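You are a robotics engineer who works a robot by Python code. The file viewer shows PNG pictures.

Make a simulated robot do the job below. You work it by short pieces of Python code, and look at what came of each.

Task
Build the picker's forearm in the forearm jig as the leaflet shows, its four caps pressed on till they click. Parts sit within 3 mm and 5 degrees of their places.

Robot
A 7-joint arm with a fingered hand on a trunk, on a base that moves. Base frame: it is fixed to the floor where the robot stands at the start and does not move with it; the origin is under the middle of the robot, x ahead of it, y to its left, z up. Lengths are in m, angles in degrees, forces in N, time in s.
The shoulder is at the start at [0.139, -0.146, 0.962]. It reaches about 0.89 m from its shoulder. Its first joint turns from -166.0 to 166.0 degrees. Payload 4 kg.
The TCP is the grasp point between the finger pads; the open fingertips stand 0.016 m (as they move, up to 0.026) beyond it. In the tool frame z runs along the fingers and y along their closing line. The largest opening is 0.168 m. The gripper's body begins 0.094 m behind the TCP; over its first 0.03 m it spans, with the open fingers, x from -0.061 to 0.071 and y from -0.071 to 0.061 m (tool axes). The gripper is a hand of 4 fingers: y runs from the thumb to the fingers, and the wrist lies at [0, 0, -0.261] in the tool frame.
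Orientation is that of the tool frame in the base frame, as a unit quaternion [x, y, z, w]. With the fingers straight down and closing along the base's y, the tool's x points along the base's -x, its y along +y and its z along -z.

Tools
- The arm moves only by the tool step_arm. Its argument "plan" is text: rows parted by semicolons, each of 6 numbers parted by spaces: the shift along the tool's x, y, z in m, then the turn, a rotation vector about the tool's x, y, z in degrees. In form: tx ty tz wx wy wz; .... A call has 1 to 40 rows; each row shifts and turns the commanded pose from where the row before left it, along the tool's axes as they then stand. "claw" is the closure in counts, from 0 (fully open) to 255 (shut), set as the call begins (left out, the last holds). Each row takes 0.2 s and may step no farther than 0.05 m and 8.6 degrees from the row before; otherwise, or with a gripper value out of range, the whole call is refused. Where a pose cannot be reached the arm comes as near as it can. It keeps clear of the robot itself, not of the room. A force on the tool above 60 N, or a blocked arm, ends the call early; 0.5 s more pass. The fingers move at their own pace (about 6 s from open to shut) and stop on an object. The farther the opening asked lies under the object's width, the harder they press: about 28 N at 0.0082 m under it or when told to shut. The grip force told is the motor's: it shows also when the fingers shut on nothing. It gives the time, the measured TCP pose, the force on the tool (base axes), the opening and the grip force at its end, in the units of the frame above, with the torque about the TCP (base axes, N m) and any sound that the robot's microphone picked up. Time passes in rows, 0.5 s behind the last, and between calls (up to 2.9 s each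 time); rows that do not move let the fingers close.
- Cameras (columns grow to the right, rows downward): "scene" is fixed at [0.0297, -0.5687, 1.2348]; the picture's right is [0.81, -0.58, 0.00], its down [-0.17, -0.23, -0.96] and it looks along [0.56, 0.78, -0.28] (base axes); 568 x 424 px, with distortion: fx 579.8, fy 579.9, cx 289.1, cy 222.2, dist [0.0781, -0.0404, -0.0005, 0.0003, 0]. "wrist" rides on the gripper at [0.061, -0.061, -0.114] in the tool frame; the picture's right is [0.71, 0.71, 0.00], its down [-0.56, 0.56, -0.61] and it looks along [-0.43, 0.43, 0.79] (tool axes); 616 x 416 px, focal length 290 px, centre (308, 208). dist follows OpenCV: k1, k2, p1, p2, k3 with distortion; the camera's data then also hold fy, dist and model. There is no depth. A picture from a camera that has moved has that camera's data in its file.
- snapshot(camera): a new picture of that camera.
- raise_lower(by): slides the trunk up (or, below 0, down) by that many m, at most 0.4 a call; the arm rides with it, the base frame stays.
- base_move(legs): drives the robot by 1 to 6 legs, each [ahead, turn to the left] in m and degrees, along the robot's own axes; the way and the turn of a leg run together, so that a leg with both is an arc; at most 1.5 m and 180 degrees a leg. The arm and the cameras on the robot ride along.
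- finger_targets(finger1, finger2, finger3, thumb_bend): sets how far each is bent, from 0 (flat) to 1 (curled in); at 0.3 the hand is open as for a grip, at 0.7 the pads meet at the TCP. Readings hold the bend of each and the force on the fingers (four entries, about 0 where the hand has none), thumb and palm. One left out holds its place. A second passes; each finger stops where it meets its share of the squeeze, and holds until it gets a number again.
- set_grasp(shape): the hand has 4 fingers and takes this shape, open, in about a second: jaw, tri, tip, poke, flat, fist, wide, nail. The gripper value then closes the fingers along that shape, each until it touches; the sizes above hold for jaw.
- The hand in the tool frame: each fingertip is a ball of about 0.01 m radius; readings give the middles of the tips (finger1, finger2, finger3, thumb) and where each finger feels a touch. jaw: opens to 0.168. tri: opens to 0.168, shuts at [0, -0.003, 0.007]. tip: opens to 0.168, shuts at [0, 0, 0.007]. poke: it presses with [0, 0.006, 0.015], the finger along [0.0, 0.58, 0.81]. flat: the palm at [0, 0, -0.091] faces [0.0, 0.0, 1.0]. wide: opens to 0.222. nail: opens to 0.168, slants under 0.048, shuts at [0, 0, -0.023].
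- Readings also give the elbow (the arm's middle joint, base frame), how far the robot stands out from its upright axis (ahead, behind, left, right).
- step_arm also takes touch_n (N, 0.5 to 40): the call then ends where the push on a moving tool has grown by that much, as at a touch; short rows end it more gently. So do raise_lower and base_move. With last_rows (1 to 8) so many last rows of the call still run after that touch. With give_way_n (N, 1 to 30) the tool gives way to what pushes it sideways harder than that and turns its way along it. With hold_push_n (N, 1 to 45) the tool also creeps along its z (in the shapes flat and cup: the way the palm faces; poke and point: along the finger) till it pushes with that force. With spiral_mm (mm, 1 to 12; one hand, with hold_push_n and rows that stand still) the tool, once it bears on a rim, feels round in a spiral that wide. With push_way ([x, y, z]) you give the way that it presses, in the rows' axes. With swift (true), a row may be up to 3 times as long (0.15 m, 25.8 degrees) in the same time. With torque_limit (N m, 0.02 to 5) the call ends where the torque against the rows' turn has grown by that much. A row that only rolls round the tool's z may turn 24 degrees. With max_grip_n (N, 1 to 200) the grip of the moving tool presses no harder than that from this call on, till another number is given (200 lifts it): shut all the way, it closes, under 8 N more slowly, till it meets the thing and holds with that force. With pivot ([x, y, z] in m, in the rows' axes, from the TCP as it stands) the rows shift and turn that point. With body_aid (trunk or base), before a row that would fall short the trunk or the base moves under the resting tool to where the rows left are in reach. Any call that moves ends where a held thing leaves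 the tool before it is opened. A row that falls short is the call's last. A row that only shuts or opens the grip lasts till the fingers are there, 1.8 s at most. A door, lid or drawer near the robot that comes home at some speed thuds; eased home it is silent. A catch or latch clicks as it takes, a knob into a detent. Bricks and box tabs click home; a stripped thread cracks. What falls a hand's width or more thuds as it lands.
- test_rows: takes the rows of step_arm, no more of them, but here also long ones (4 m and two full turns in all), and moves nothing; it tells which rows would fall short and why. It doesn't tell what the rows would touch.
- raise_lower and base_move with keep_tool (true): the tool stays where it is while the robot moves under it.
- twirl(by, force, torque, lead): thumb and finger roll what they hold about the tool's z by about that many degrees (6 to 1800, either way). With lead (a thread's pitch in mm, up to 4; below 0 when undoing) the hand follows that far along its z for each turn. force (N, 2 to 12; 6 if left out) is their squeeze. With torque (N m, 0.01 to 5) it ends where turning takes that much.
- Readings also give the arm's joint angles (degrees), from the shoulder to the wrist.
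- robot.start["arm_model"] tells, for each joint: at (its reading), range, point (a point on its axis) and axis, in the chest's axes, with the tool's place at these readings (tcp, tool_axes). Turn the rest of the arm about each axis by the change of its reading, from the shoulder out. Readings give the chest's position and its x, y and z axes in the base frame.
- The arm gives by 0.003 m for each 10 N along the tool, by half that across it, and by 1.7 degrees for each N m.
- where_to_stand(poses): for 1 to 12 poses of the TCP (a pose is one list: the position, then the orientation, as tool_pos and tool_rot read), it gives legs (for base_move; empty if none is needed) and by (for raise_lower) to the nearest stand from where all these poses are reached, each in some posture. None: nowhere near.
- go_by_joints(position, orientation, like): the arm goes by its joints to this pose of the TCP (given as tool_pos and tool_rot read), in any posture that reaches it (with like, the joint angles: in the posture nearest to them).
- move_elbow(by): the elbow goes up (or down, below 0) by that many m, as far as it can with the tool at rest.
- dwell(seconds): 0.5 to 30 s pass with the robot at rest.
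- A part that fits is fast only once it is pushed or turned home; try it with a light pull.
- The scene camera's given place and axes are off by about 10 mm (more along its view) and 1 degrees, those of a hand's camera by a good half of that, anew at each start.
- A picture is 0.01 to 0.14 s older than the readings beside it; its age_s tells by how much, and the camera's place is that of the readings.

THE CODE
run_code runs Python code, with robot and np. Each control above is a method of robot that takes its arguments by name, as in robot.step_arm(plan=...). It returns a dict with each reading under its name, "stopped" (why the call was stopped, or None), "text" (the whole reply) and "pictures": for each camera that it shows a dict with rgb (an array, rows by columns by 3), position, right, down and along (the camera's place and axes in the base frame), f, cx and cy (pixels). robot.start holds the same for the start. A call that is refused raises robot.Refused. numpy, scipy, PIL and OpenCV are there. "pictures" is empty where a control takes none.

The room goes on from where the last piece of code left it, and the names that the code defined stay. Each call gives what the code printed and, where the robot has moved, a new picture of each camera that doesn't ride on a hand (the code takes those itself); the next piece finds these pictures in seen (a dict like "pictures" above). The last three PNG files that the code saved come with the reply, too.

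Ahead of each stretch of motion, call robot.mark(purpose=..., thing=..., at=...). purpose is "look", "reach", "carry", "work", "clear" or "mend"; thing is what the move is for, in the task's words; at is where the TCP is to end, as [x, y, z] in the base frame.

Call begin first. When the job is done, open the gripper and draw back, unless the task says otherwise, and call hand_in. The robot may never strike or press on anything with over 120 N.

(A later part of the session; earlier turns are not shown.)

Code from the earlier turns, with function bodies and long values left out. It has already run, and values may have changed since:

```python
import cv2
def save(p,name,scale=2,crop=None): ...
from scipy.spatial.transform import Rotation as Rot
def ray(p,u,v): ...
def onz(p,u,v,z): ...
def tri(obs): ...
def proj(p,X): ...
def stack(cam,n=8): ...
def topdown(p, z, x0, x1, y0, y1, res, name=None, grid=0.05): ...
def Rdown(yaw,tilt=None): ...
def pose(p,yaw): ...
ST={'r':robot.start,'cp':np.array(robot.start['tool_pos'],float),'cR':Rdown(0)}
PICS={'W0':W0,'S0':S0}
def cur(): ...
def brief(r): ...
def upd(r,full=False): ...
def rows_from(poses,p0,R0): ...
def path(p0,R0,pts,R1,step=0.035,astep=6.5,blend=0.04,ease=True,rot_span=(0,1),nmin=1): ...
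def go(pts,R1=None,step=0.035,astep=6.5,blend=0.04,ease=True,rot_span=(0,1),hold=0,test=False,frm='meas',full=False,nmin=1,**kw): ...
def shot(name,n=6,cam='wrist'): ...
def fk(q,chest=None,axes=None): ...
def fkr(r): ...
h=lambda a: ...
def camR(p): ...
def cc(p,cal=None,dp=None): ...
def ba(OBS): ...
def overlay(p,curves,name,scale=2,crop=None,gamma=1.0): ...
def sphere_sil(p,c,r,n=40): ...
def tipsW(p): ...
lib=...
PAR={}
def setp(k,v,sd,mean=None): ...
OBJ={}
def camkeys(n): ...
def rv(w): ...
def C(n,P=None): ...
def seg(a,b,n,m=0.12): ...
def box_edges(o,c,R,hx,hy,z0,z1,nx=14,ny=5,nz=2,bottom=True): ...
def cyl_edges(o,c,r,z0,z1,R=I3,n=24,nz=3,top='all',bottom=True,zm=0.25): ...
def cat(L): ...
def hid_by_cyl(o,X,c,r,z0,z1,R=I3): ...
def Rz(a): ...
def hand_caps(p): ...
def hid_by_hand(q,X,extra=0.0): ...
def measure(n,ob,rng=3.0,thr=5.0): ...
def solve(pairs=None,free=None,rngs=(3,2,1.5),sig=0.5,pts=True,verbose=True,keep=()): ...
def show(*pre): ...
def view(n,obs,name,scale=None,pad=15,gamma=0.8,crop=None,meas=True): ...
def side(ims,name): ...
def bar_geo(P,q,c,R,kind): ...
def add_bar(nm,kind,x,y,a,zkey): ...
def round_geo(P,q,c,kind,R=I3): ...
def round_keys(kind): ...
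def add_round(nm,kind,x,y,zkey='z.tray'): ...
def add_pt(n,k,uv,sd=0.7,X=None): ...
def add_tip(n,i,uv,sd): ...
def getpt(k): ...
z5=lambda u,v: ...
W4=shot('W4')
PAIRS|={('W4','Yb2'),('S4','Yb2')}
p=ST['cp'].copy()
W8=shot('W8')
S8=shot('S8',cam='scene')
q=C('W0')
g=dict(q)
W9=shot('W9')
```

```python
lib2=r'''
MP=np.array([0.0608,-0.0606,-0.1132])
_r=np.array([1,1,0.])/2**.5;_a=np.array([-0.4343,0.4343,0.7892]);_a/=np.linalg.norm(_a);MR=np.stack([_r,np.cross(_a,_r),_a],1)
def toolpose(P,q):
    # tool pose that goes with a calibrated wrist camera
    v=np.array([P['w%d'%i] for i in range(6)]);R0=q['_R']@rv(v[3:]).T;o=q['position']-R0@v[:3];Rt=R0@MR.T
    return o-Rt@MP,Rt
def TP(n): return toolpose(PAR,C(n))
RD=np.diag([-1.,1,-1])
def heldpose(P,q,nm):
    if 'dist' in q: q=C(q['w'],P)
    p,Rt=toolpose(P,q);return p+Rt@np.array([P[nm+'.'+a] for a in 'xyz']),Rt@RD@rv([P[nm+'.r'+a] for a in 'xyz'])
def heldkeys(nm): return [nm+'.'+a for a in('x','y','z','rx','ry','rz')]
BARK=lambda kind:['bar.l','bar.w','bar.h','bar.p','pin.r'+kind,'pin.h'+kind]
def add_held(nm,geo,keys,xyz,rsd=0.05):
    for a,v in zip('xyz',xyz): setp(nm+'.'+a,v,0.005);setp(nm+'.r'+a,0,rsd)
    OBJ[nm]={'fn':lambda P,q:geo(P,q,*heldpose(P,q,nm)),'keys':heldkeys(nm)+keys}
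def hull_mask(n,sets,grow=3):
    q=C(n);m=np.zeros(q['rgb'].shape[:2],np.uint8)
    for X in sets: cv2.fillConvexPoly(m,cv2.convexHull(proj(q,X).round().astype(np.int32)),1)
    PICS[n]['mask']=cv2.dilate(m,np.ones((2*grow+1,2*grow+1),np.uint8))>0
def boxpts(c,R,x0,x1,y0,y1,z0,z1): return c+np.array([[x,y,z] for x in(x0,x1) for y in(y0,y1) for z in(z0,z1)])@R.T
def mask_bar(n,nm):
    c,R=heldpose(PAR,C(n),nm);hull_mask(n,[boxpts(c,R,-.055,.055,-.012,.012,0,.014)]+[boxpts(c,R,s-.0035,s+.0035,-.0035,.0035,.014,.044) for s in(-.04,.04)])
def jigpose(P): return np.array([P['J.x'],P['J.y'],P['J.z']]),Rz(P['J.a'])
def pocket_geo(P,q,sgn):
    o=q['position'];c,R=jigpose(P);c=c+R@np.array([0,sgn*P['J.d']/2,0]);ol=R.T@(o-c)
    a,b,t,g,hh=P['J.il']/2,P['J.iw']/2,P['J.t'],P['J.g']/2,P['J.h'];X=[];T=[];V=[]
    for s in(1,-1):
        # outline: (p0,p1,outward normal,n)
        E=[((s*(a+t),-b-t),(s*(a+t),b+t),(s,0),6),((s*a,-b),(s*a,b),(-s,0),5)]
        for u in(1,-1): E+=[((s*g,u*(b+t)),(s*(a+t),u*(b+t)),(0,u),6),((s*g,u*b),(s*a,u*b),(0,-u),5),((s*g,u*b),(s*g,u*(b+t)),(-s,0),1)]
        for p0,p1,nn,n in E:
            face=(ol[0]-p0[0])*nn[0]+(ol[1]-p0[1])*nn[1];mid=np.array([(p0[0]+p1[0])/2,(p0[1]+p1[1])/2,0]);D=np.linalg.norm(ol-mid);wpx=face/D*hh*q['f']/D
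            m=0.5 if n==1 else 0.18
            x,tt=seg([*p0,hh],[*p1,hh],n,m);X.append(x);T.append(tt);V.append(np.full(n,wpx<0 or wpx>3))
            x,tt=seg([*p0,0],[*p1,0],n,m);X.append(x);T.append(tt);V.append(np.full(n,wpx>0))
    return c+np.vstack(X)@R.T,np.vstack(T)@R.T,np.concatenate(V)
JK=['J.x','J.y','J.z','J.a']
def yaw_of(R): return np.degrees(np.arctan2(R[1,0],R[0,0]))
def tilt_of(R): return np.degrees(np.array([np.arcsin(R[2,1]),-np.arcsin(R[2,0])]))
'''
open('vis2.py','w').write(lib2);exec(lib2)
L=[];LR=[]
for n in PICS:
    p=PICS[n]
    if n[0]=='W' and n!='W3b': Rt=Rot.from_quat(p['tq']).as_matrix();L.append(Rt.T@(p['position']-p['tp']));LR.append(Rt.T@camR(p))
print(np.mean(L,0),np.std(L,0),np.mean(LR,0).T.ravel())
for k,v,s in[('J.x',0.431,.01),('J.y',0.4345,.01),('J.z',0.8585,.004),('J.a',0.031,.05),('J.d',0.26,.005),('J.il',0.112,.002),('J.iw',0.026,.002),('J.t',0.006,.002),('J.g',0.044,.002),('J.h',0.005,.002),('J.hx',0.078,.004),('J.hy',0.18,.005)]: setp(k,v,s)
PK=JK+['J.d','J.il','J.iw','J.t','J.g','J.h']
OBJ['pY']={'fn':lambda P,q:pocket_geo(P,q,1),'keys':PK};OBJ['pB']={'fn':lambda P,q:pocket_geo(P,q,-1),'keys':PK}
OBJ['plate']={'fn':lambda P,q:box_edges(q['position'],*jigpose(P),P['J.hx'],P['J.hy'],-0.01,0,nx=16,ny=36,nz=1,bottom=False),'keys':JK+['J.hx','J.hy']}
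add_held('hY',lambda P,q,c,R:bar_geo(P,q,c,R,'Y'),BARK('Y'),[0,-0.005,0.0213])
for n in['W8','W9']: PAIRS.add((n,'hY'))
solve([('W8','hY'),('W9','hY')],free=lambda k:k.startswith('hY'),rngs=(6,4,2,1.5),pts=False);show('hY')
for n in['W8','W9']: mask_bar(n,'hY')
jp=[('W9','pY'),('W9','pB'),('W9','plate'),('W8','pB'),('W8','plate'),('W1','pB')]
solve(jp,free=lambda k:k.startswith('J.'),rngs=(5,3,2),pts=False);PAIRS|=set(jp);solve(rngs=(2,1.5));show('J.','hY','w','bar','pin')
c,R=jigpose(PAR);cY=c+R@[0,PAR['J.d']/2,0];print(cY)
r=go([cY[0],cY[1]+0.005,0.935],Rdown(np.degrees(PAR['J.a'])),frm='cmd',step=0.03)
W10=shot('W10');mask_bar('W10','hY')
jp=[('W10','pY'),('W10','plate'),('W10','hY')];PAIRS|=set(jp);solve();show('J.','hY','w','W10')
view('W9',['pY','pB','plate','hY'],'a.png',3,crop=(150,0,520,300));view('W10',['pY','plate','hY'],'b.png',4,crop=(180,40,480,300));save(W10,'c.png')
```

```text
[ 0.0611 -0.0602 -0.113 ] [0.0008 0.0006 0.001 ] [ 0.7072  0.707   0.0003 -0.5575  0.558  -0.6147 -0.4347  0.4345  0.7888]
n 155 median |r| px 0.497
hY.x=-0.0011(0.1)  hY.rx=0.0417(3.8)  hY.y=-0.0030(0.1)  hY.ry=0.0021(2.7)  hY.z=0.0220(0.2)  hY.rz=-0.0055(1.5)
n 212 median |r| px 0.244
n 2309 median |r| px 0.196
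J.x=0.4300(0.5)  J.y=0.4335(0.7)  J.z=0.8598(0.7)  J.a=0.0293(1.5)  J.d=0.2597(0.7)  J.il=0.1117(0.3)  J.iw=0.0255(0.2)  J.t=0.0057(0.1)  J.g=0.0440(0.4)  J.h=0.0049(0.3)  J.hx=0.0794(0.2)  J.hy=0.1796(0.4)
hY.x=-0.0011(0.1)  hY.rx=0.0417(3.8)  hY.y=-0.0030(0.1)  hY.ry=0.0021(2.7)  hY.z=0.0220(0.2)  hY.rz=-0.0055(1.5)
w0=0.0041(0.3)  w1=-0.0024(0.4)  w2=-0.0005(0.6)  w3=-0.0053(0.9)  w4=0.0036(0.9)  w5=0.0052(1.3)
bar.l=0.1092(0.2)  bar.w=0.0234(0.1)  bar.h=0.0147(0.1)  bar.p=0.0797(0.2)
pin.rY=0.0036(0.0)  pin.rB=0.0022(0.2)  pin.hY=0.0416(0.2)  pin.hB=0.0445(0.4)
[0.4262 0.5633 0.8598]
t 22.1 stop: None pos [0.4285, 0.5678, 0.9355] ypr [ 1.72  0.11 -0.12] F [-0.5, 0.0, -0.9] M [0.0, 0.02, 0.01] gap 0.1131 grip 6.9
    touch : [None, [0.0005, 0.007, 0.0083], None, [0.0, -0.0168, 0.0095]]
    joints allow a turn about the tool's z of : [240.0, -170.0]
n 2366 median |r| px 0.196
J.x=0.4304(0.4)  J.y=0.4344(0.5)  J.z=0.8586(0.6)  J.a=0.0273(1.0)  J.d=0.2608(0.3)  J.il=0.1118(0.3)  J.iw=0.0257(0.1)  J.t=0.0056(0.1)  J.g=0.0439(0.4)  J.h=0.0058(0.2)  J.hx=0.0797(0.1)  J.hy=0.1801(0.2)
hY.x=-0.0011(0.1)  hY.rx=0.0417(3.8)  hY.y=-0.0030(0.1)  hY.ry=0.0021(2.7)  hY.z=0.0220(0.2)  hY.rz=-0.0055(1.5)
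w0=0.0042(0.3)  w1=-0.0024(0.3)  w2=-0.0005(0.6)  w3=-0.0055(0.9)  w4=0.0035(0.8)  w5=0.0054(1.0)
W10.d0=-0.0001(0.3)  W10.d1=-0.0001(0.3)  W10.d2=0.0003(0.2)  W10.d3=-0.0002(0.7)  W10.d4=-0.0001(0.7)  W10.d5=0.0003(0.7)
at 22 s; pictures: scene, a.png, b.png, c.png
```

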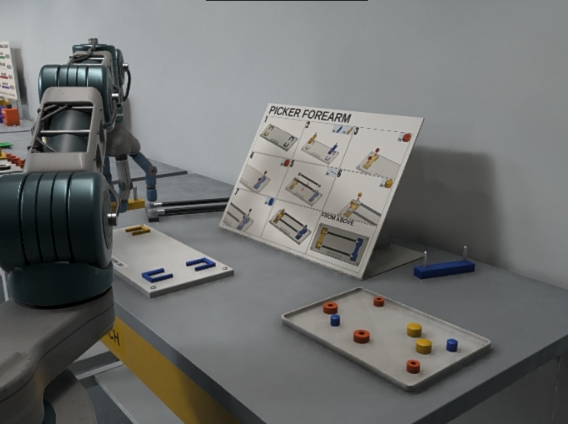

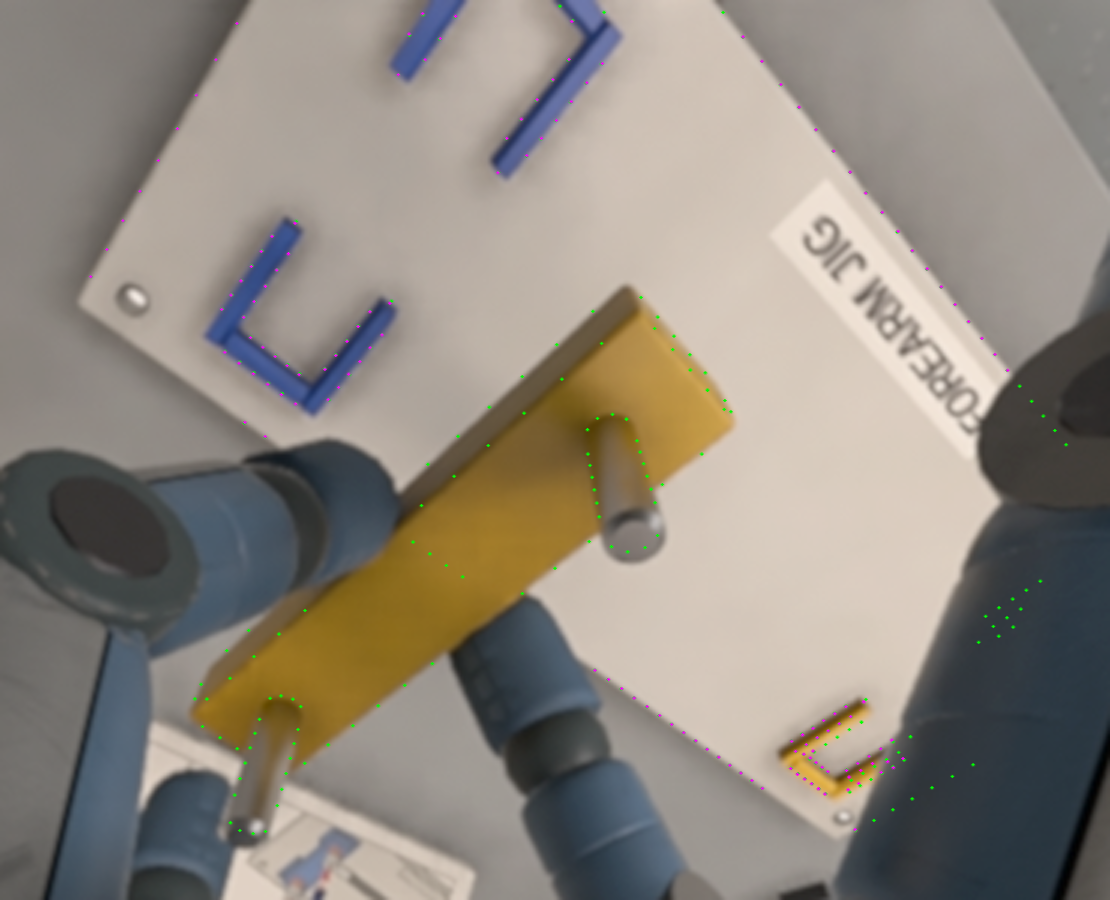

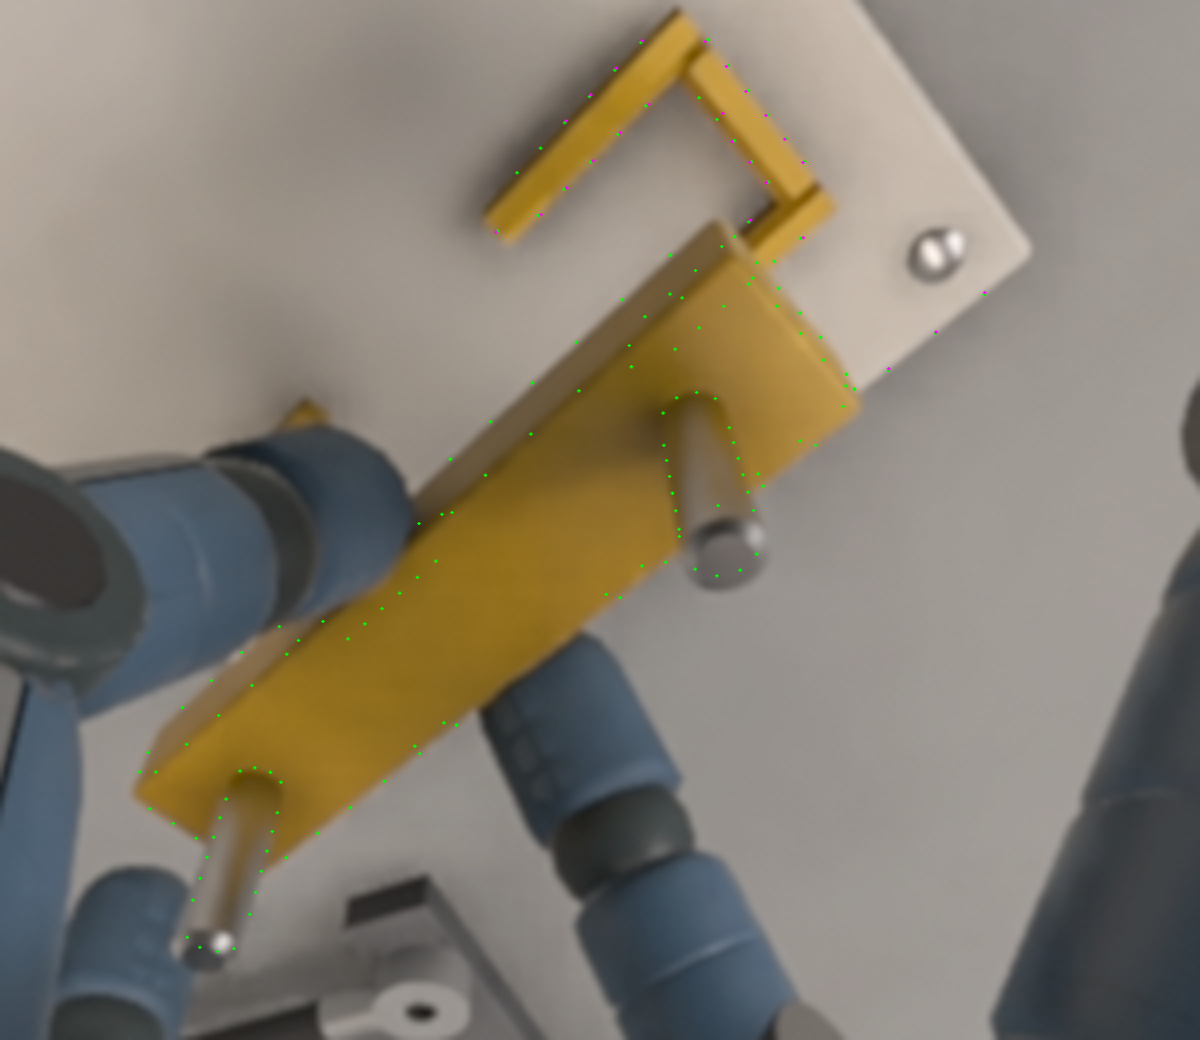

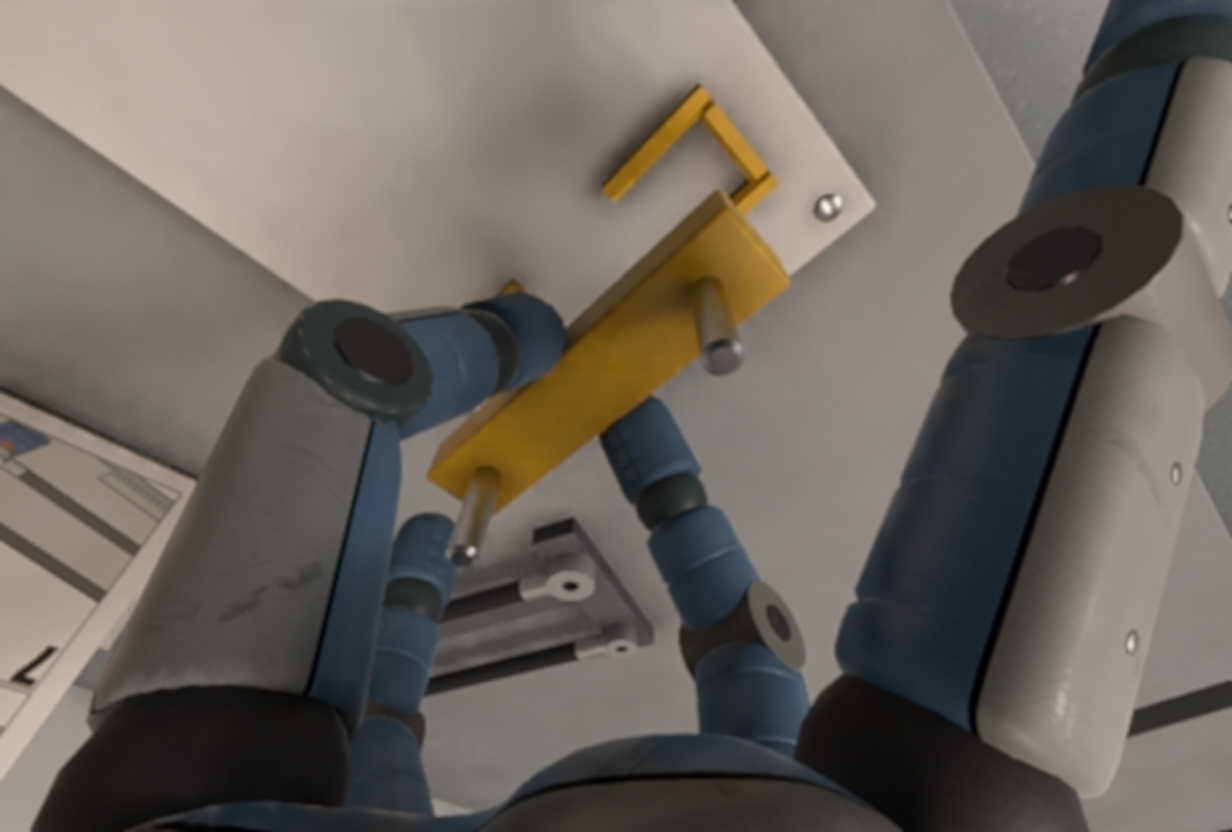

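```python
lib=lib.replace("if 'mask' in q:","if 'mask' in q and ob[0]!='h':").replace("        W=lambda v:","        if t[0]>0.1: k=np.array([0.078,-0.0505])\n        W=lambda v:")
import re
def redefine(src,*names):
    for nm in names:
        m=re.search(r'^def %s\(.*?(?=^\S)'%nm,src+'\nX',re.S|re.M);exec(m.group(0),globals())
redefine(lib,'measure','hand_caps')
setp('pin.hY',0.0435,0.002)
solve([(n,'hY') for n in('W8','W9','W10')],free=lambda k:k.startswith('hY'),rngs=(4,2,1.5),pts=False)
S10=shot('S10',cam='scene');PAIRS|={('S10','pB')}
add_pt('W9','screw',h((388,199)),1.0);add_pt('W8','screw',h((825,290)),1.0)
solve();show('J.','hY','w','W10','bar','pin','z.')
view('W10',['pY','plate','hY'],'b.png',4,crop=(180,40,480,300))
def target_for(n,nm,cW,RW):
    # commanded tool pose that brings held thing nm (as in picture n) to pose cW,RW
    c,R=heldpose(PAR,C(n),nm);p,Rt=TP(n);D=RW@R.T
    pn=cW+D@(p-c);return PICS[n]['cp']+(pn-p),Rot.from_matrix(D)*Rot.from_quat(PICS[n]['cq'])
c,R=heldpose(PAR,C('W10'),'hY');print(c,yaw_of(R),tilt_of(R),TP('W10')[0],W10['cp'])
cj,Rj=jigpose(PAR);cY=cj+Rj@[0,PAR['J.d']/2,0];print(cY,yaw_of(Rj))
for n in['W0','W1','W2','W3','W4','W8','W9','W10']: print(n,TP(n)[0]-PICS[n]['cp'],TP(n)[0]-PICS[n]['tp'])
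```

```text
n 242 median |r| px 0.479
n 2622 median |r| px 0.198
J.x=0.4305(0.4)  J.y=0.4343(0.4)  J.z=0.8588(0.6)  J.a=0.0271(1.0)  J.d=0.2609(0.3)  J.il=0.1114(0.3)  J.iw=0.0257(0.2)  J.t=0.0056(0.1)  J.g=0.0437(0.4)  J.h=0.0059(0.2)  J.hx=0.0796(0.1)  J.hy=0.1801(0.2)
hY.x=-0.0013(0.4)  hY.rx=0.0428(2.9)  hY.y=-0.0029(0.4)  hY.ry=0.0038(2.2)  hY.z=0.0223(0.6)  hY.rz=-0.0055(1.4)
w0=0.0042(0.3)  w1=-0.0025(0.4)  w2=-0.0005(0.6)  w3=-0.0058(0.9)  w4=0.0032(0.8)  w5=0.0050(0.9)
W10.d0=-0.0001(0.3)  W10.d1=-0.0001(0.3)  W10.d2=0.0003(0.2)  W10.d3=-0.0002(0.7)  W10.d4=-0.0001(0.7)  W10.d5=0.0003(0.7)
bar.l=0.1094(0.2)  bar.w=0.0231(0.1)  bar.h=0.0149(0.1)  bar.p=0.0800(0.2)
pin.rY=0.0038(0.0)  pin.rB=0.0022(0.2)  pin.hY=0.0441(0.2)  pin.hB=0.0446(0.4)
z.tab=0.8479(0.6)  z.tray=0.8518(0.5)
[0.4302 0.5666 0.9127] 1.4237649967218604 [2.3515 0.3065] [0.4289 0.5695 0.935 ] [0.4262 0.5683 0.935 ]
[0.427  0.5646 0.8588] 1.5508740420432112
W0 [ 0.0002  0.0012 -0.0002] [-0.0004 -0.0004 -0.0002]
W1 [ 0.0005  0.0007 -0.0014] [ 0.0005  0.0013 -0.0007]
W2 [-0.0007  0.0004  0.0011] [-0.0001  0.0006 -0.0005]
W3 [0.0007 0.0005 0.0003] [-0.0015  0.0005 -0.    ]
W4 [ 0.0008  0.0002 -0.001 ] [-0.001   0.0005 -0.0014]
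W8 [0.0008 0.0002 0.001 ] [ 0.0002  0.0002 -0.0004]
W9 [ 0.0007 -0.      0.    ] [-0.0006 -0.     -0.0007]
W10 [0.0027 0.0011 0.    ] [ 0.0004  0.0017 -0.0005]
at 22 s; pictures: b.png
```

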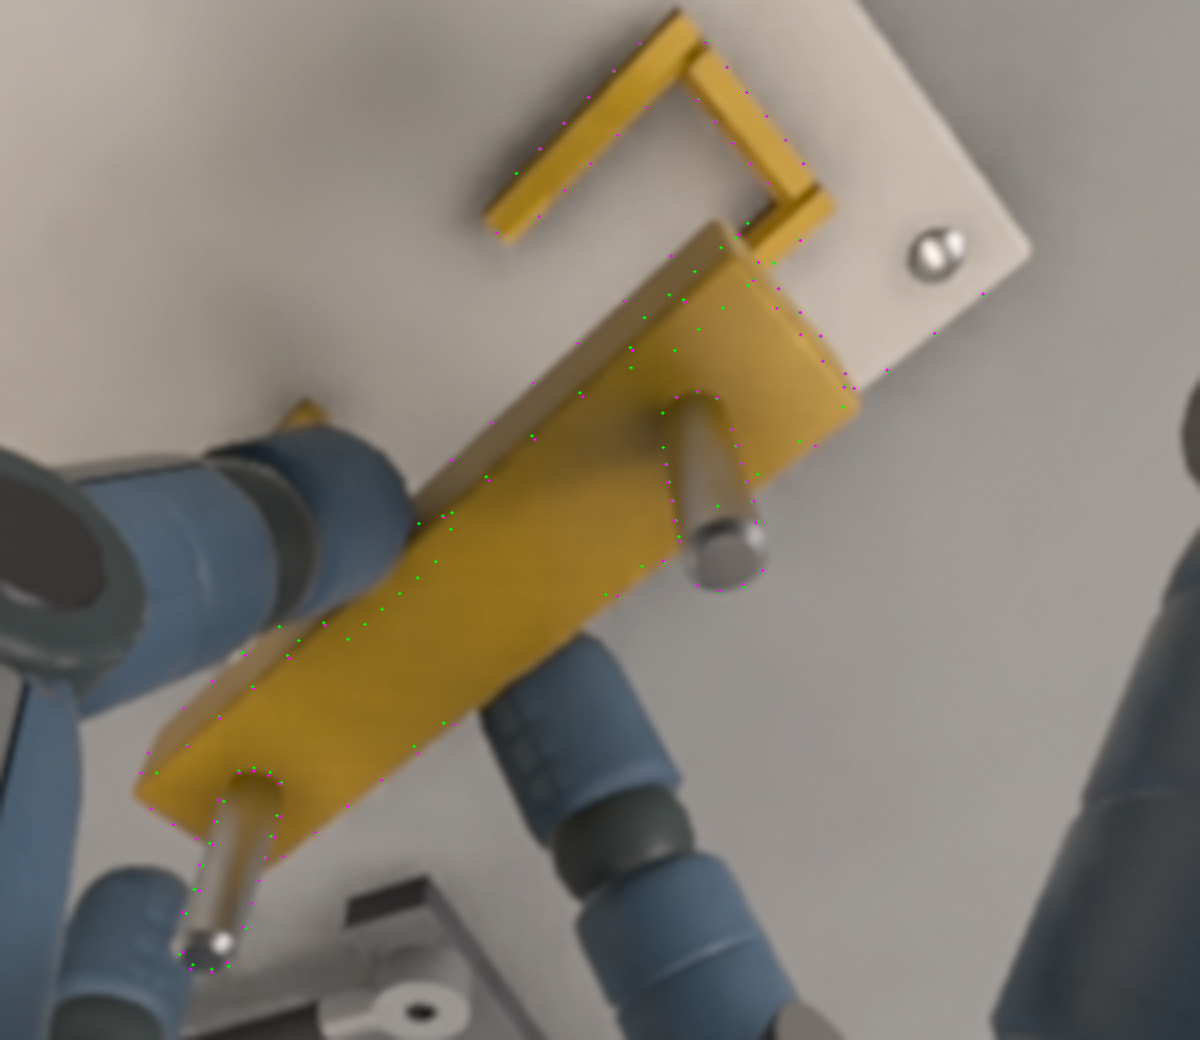

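```python
def target_yaw(n,nm,cW,yaw):
    c,R=heldpose(PAR,C(n),nm);return target_for(n,nm,cW,Rz(np.radians(yaw-yaw_of(R)))@R)
p,Rn=target_yaw('W10','hY',cY+[0,0,0.009],yaw_of(Rj))
r=go(p,Rn,frm='cmd',step=0.015)
W11=shot('W11');mask_bar('W11','hY')
jp=[('W11','pY'),('W11','plate'),('W11','hY')];PAIRS|=set(jp);solve(rngs=(2.5,1.5))
c,R=heldpose(PAR,C('W11'),'hY');cj,Rj=jigpose(PAR);cY=cj+Rj@[0,PAR['J.d']/2,0];print(c-cY,yaw_of(R)-yaw_of(Rj),tilt_of(R))
view('W11',['pY','plate','hY'],'b.png',4,crop=(180,40,480,300));
```

```text
t 23.6 stop: None pos [0.4244, 0.5673, 0.8903] ypr [ 1.72 -0.   -0.11] F [-0.2, 0.6, -1.2] M [0.01, -0.02, -0.02] gap 0.1131 grip 7.6
    touch : [None, [0.0001, 0.0073, 0.009], None, [0.0008, -0.0177, 0.0102]]
    joints allow a turn about the tool's z of : [210.0, -190.0]
n 2740 median |r| px 0.202
[-0.0007  0.      0.0087] -0.07326340145536059 [2.2935 0.3372]
at 24 s; pictures: scene, b.png
```

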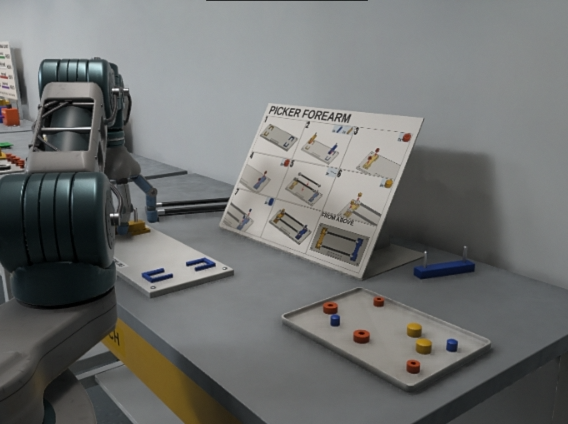

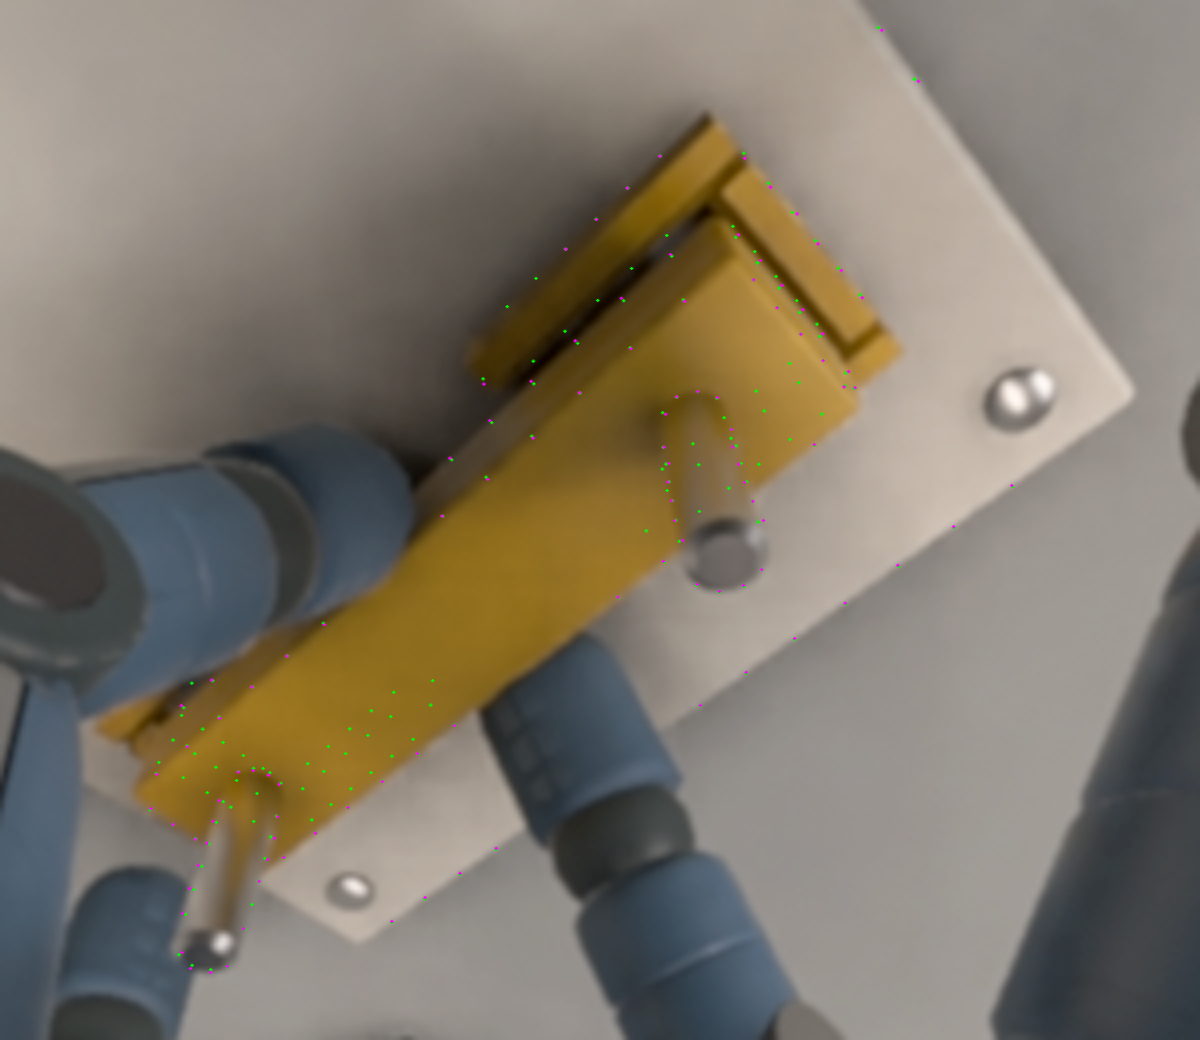

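```python
p=ST['cp']+[0.0006,0,0]
r=go([p+[0,0,-0.002],p+[0,0,-0.0092]],frm='cmd',step=0.0025,blend=0.001,touch_n=3,hold=2)
W12=shot('W12');mask_bar('W12','hY')
add_held('hY2',lambda P,q,c,R:bar_geo(P,q,c,R,'Y'),BARK('Y'),[PAR['hY.'+a] for a in 'xyz'])
solve([('W12','pY'),('W12','plate'),('W12','hY2')],free=lambda k:k.startswith(('hY2','W12')),pts=False)
c,R=heldpose(PAR,C('W12'),'hY2');print(c-cY,yaw_of(R)-yaw_of(Rj),tilt_of(R))
view('W12',['pY','plate','hY2'],'b.png',4,crop=(180,40,480,300));
```

```text
t 25.5 stop: stopped in row 7: the force on the tool changed by as much as was asked; the commanded pose now lies on the row's line, as far along as the tool got pos [0.425, 0.5664, 0.8833] ypr [ 1.83  0.11 -0.  ] F [0.8, -0.1, -1.2] M [-0.02, -0.01, 0.01] gap 0.1131 grip 7.7
    touch : [None, [-0.0004, 0.0068, 0.0088], None, [0.0003, -0.0165, 0.0095]]
    joints allow a turn about the tool's z of : [210.0, -190.0]
    stopped in row 7 : the force on the tool changed by as much as was asked; the commanded pose now lies on the row's line, as far along as the tool got
n 113 median |r| px 0.266
[-0.0005  0.0002  0.0016] 0.29866744800251466 [1.2326 0.1258]
at 25 s; pictures: scene, b.png
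```

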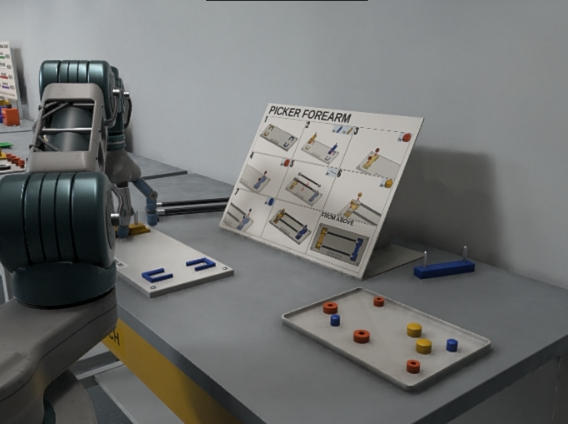

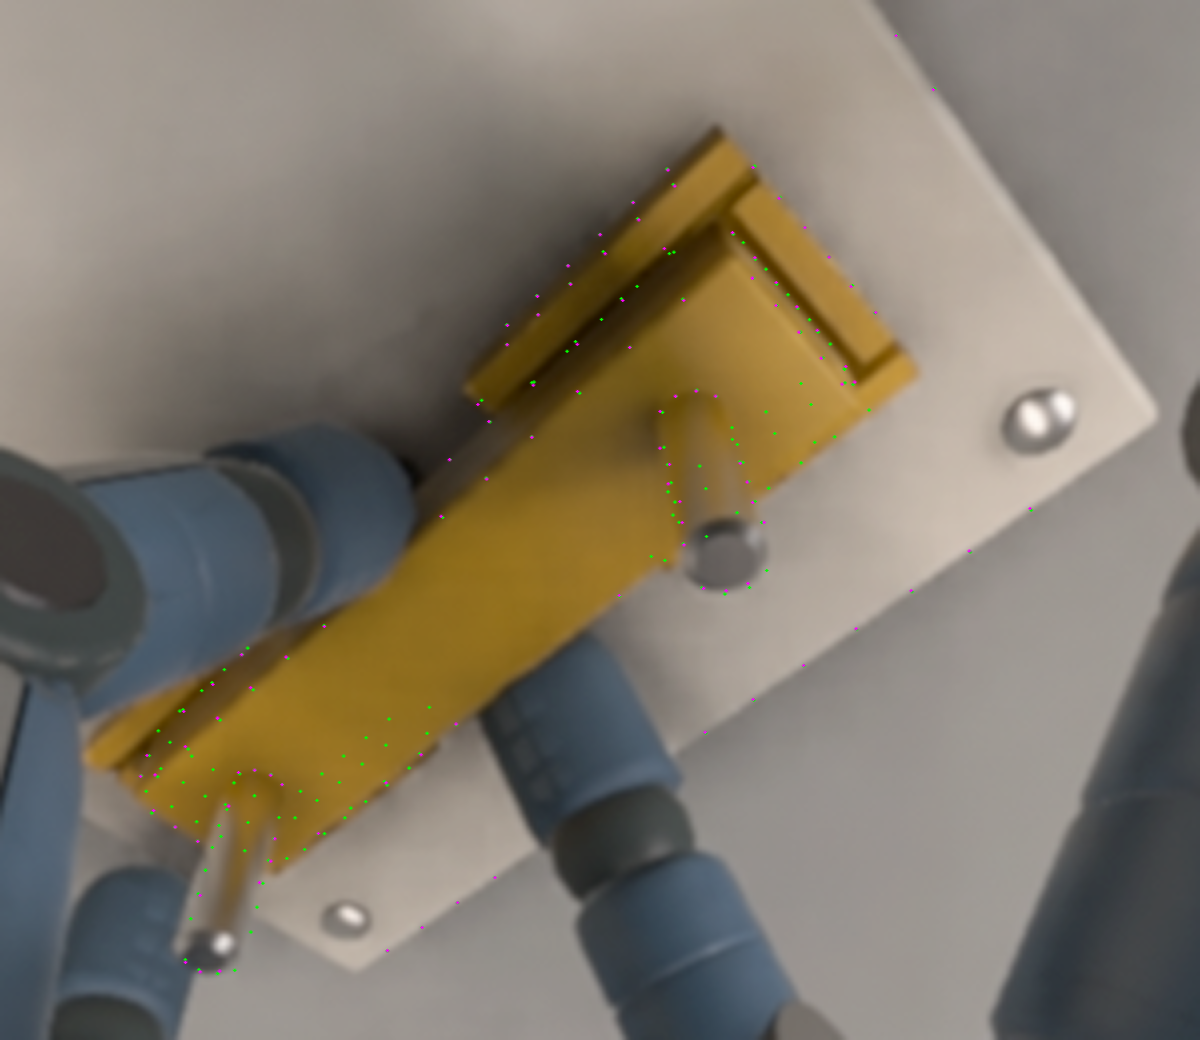

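```python
robot.mark(purpose='clear',thing='yellow bar',at=[0.46,0.50,0.99])
ST['cp']=np.array([p[0],p[1],0.8828])
upd(robot.finger_targets(finger2=0.585,thumb_bend=0.575))
print(ST['r']['fingertips'])
r=go([ST['cp']+[0,0,0.075],[0.46,0.50,0.99]],Rdown(0),frm='cmd',step=0.025,blend=0.03)
W13=shot('W13');save(W13,'a.png');print(r['fingertips'])
topdown(C('W13'),0.872,0.3,0.9,0.35,0.85,0.0005,'b.png',0.05);
```

```text
t 26.7 stop: None pos [0.4251, 0.5668, 0.8828] ypr [ 1.83  0.   -0.  ] F [-0.4, 0.2, -0.2] M [0.02, 0.0, 0.02] gap 0.1158 grip 0.2
    mean force : [-0.24, -0.01, -0.35]
[[0.1238, 0.0003, -0.0117], [0.0004, 0.0276, 0.0072], [-0.0771, -0.0001, 0.006], [0.0001, -0.0369, 0.0064]]
t 29.1 stop: None pos [0.4612, 0.5004, 0.9894] ypr [ 0.23  0.11 -0.11] F [0.4, 0.6, -0.7] M [0.02, 0.01, 0.0] gap 0.1159 grip 0.0
    joints allow a turn about the tool's z of : [240.0, -160.0]
[[0.1238, 0.0003, -0.0117], [0.0001, 0.0345, 0.0068], [-0.0771, -0.0001, 0.006], [0.0001, -0.0369, 0.0064]]
at 29 s; pictures: scene, a.png, b.png
```

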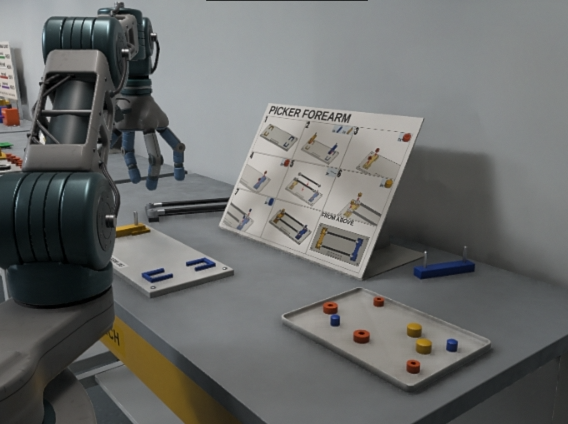

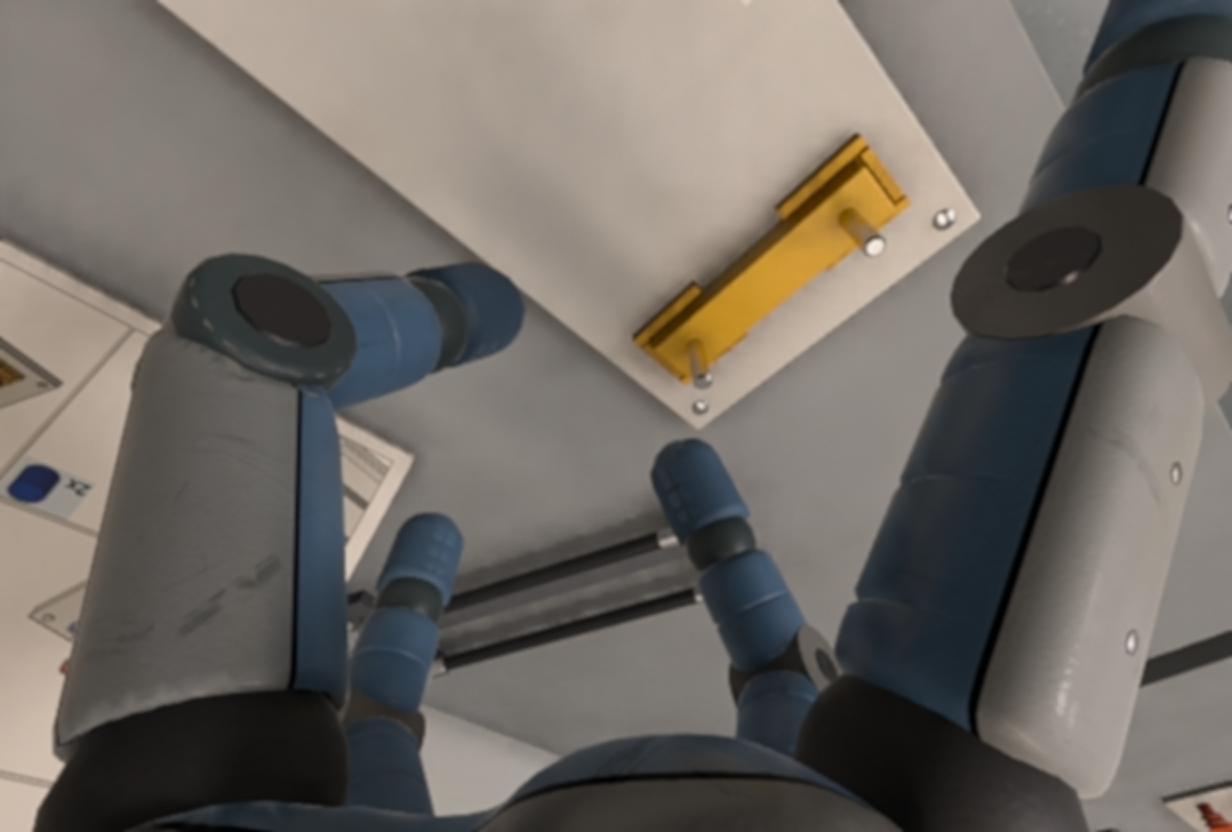

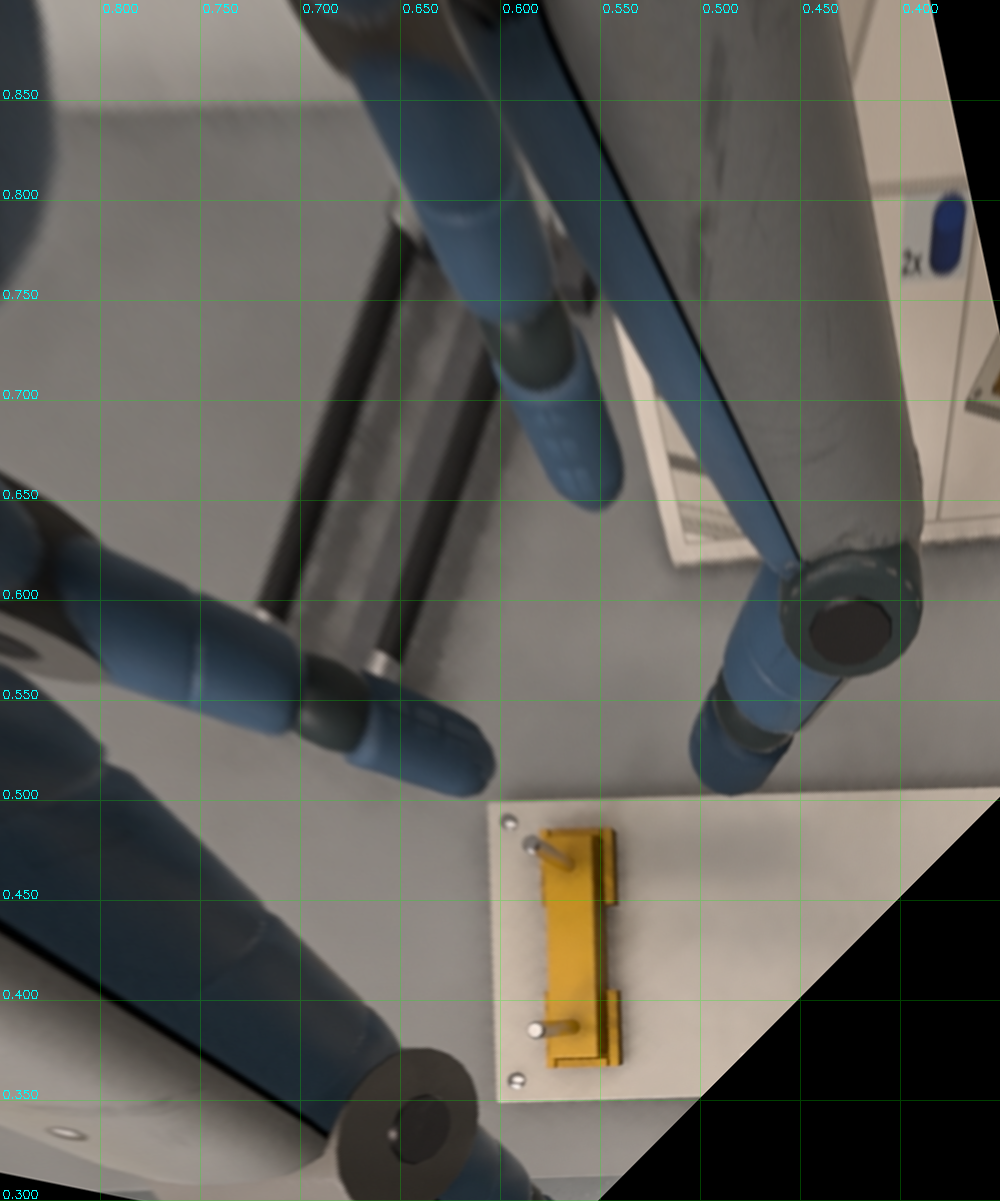

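```python
robot.mark(purpose='reach',thing='blue bar',at=[0.813,0.041,0.87])
r=upd(robot.base_move(legs=[[0,86],[0.20,0]],keep_tool=True),True)
```

```text
t: 45.7
tool_pos: [0.4616, 0.5005, 0.9893]
tool_rot: [0.0, 1.0, -0.001, -0.002]
ft_force: [-0.5, -0.1, -0.5]
moment: [-0.01, 0.01, -0.02]
finger_gap: 0.1159
grip_force: 0.0
shape: fingers
bend: [0.05, 0.58, 0.38, 0.57]
finger forces: [0.0, 0.0, 0.0, 0.0, 0.0, 0.0]
fingertips: [[0.1238, 0.0003, -0.0117], [0.0001, 0.0345, 0.0068], [-0.0771, -0.0001, 0.006], [0.0001, -0.0369, 0.0064]]
joint angles: [28.3, 42.3, 11.0, 94.4, 0.2, 74.8, -74.5]
elbow: [0.1867, 0.4233, 1.2922]
trunk travel left (down, up): [-0.525, 0.065]
robot x, y, heading: [0.0141, 0.1976, 86.3]
stands out: [0.409, 0.258, 0.267, 0.525]
chest position: [0.0137, 0.2001, 1.0404]
chest axes: [[0.0652, 0.9979, 0.0003], [-0.9979, 0.0652, 0.0], [-0.0001, -0.0003, 1.0]]
at 46 s; pictures: scene
```

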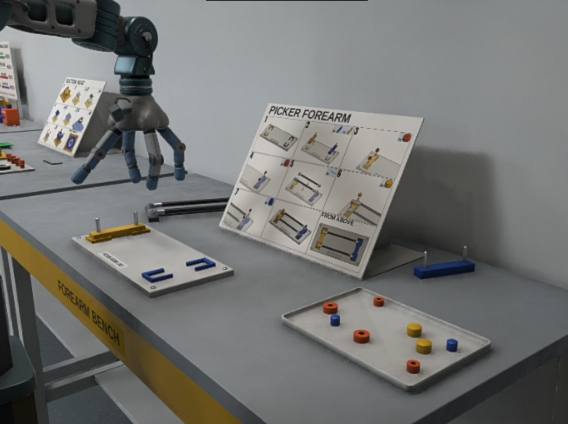

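```python
S14=shot('S14',cam='scene');W14=shot('W14');q=C('S14')
g=dict(q);g['rgb']=(255*(q['rgb']/255.)**0.55).astype(np.uint8);save(g,'a.png',6,(0,250,200,424))
for uv in[(93,376),(130,420),(45,392),(110,366)]:
    print(uv,[onz(q,*uv,z) for z in(0,0.15,0.2,0.3)])
print(np.abs(W14['rgb'].astype(int)-W13['rgb']).mean())
```

```text
(93, 376) [array([0.6245, 1.5108, 0.    ]), array([0.5506, 1.2576, 0.15  ]), array([0.526 , 1.1733, 0.2   ]), array([0.4768, 1.0045, 0.3   ])]
(130, 420) [array([0.6288, 1.1554, 0.    ]), array([0.5544, 0.9456, 0.15  ]), array([0.5296, 0.8757, 0.2   ]), array([0.4801, 0.7359, 0.3   ])]
(45, 392) [array([0.4482, 1.5113, 0.    ]), array([0.3959, 1.2581, 0.15  ]), array([0.3785, 1.1737, 0.2   ]), array([0.3436, 1.0049, 0.3   ])]
(110, 366) [array([0.7033, 1.5427, 0.    ]), array([0.6198, 1.2856, 0.15  ]), array([0.592, 1.2  , 0.2  ]), array([0.5363, 1.0286, 0.3   ])]
4.334396072677323
at 46 s; pictures: a.png
```

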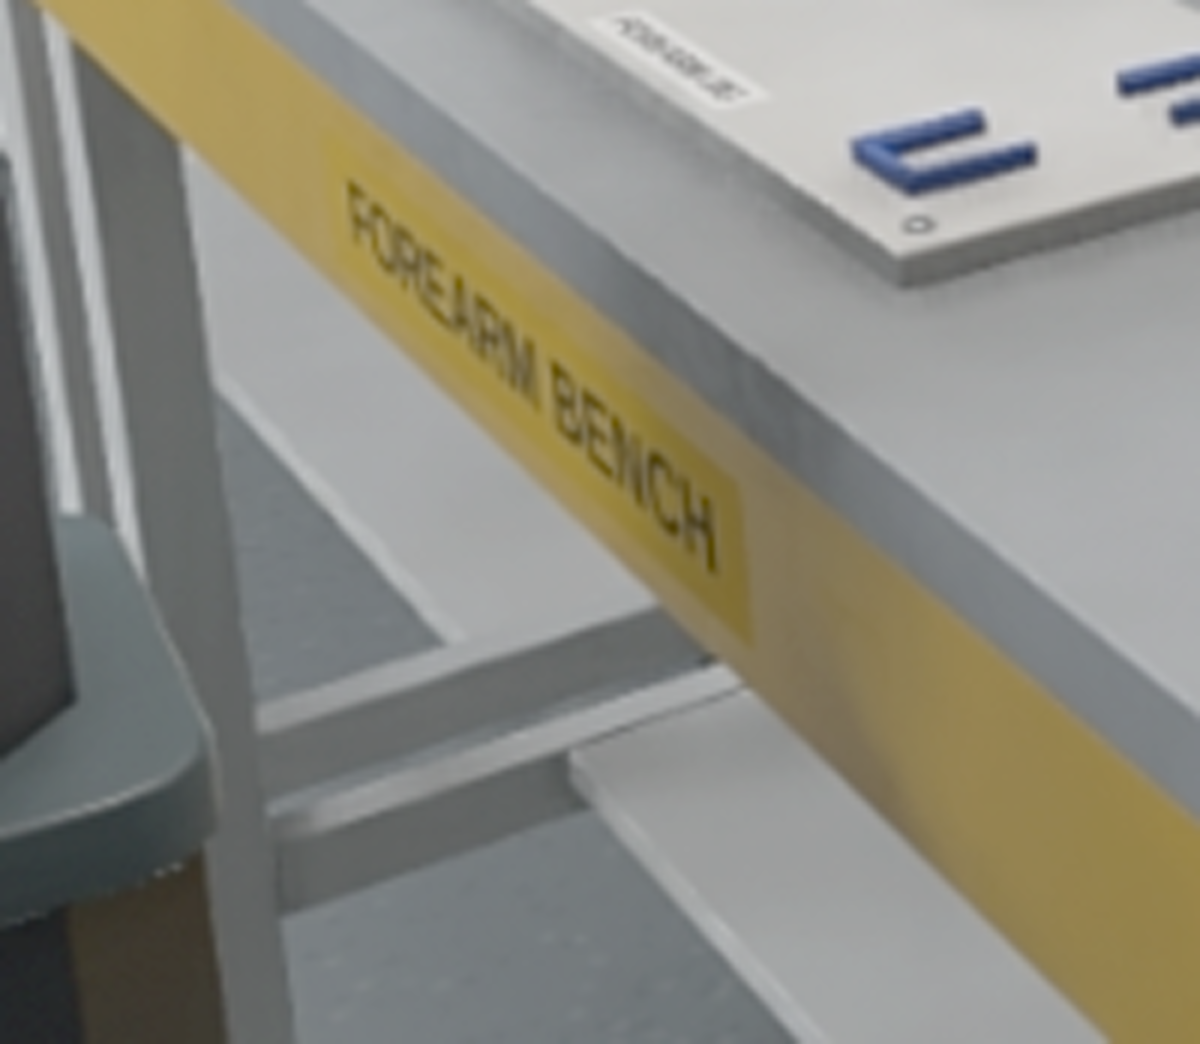

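```python
r=upd(robot.base_move(legs=[[0.1187,-85]],keep_tool=True),True)
S15=shot('S15',cam='scene');W15=shot('W15');save(W15,'a.png')
```

```text
t: 58.3
tool_pos: [0.4592, 0.5009, 0.9899]
tool_rot: [-0.001, 1.0, -0.001, -0.001]
ft_force: [0.1, -0.8, 0.3]
moment: [0.0, 0.0, -0.02]
finger_gap: 0.1159
grip_force: 0.1
shape: fingers
bend: [0.05, 0.58, 0.38, 0.57]
finger forces: [0.0, 0.0, 0.1, 0.0, 0.0, 0.1]
fingertips: [[0.1238, 0.0003, -0.0117], [0.0001, 0.0345, 0.0068], [-0.0771, -0.0001, 0.006], [0.0001, -0.0369, 0.0064]]
joint angles: [-43.3, 15.3, -21.8, 128.6, 0.1, 73.4, -60.9]
elbow: [0.213, 0.3617, 1.2974]
trunk travel left (down, up): [-0.526, 0.064]
robot x, y, heading: [0.0914, 0.2761, 1.7]
stands out: [0.471, 0.255, 0.298, 0.267]
chest position: [0.0916, 0.2745, 1.0413]
chest axes: [[0.9997, 0.0238, 0.0], [-0.0238, 0.9997, -0.0002], [0.0, 0.0002, 1.0]]
at 58 s; pictures: scene, a.png
```

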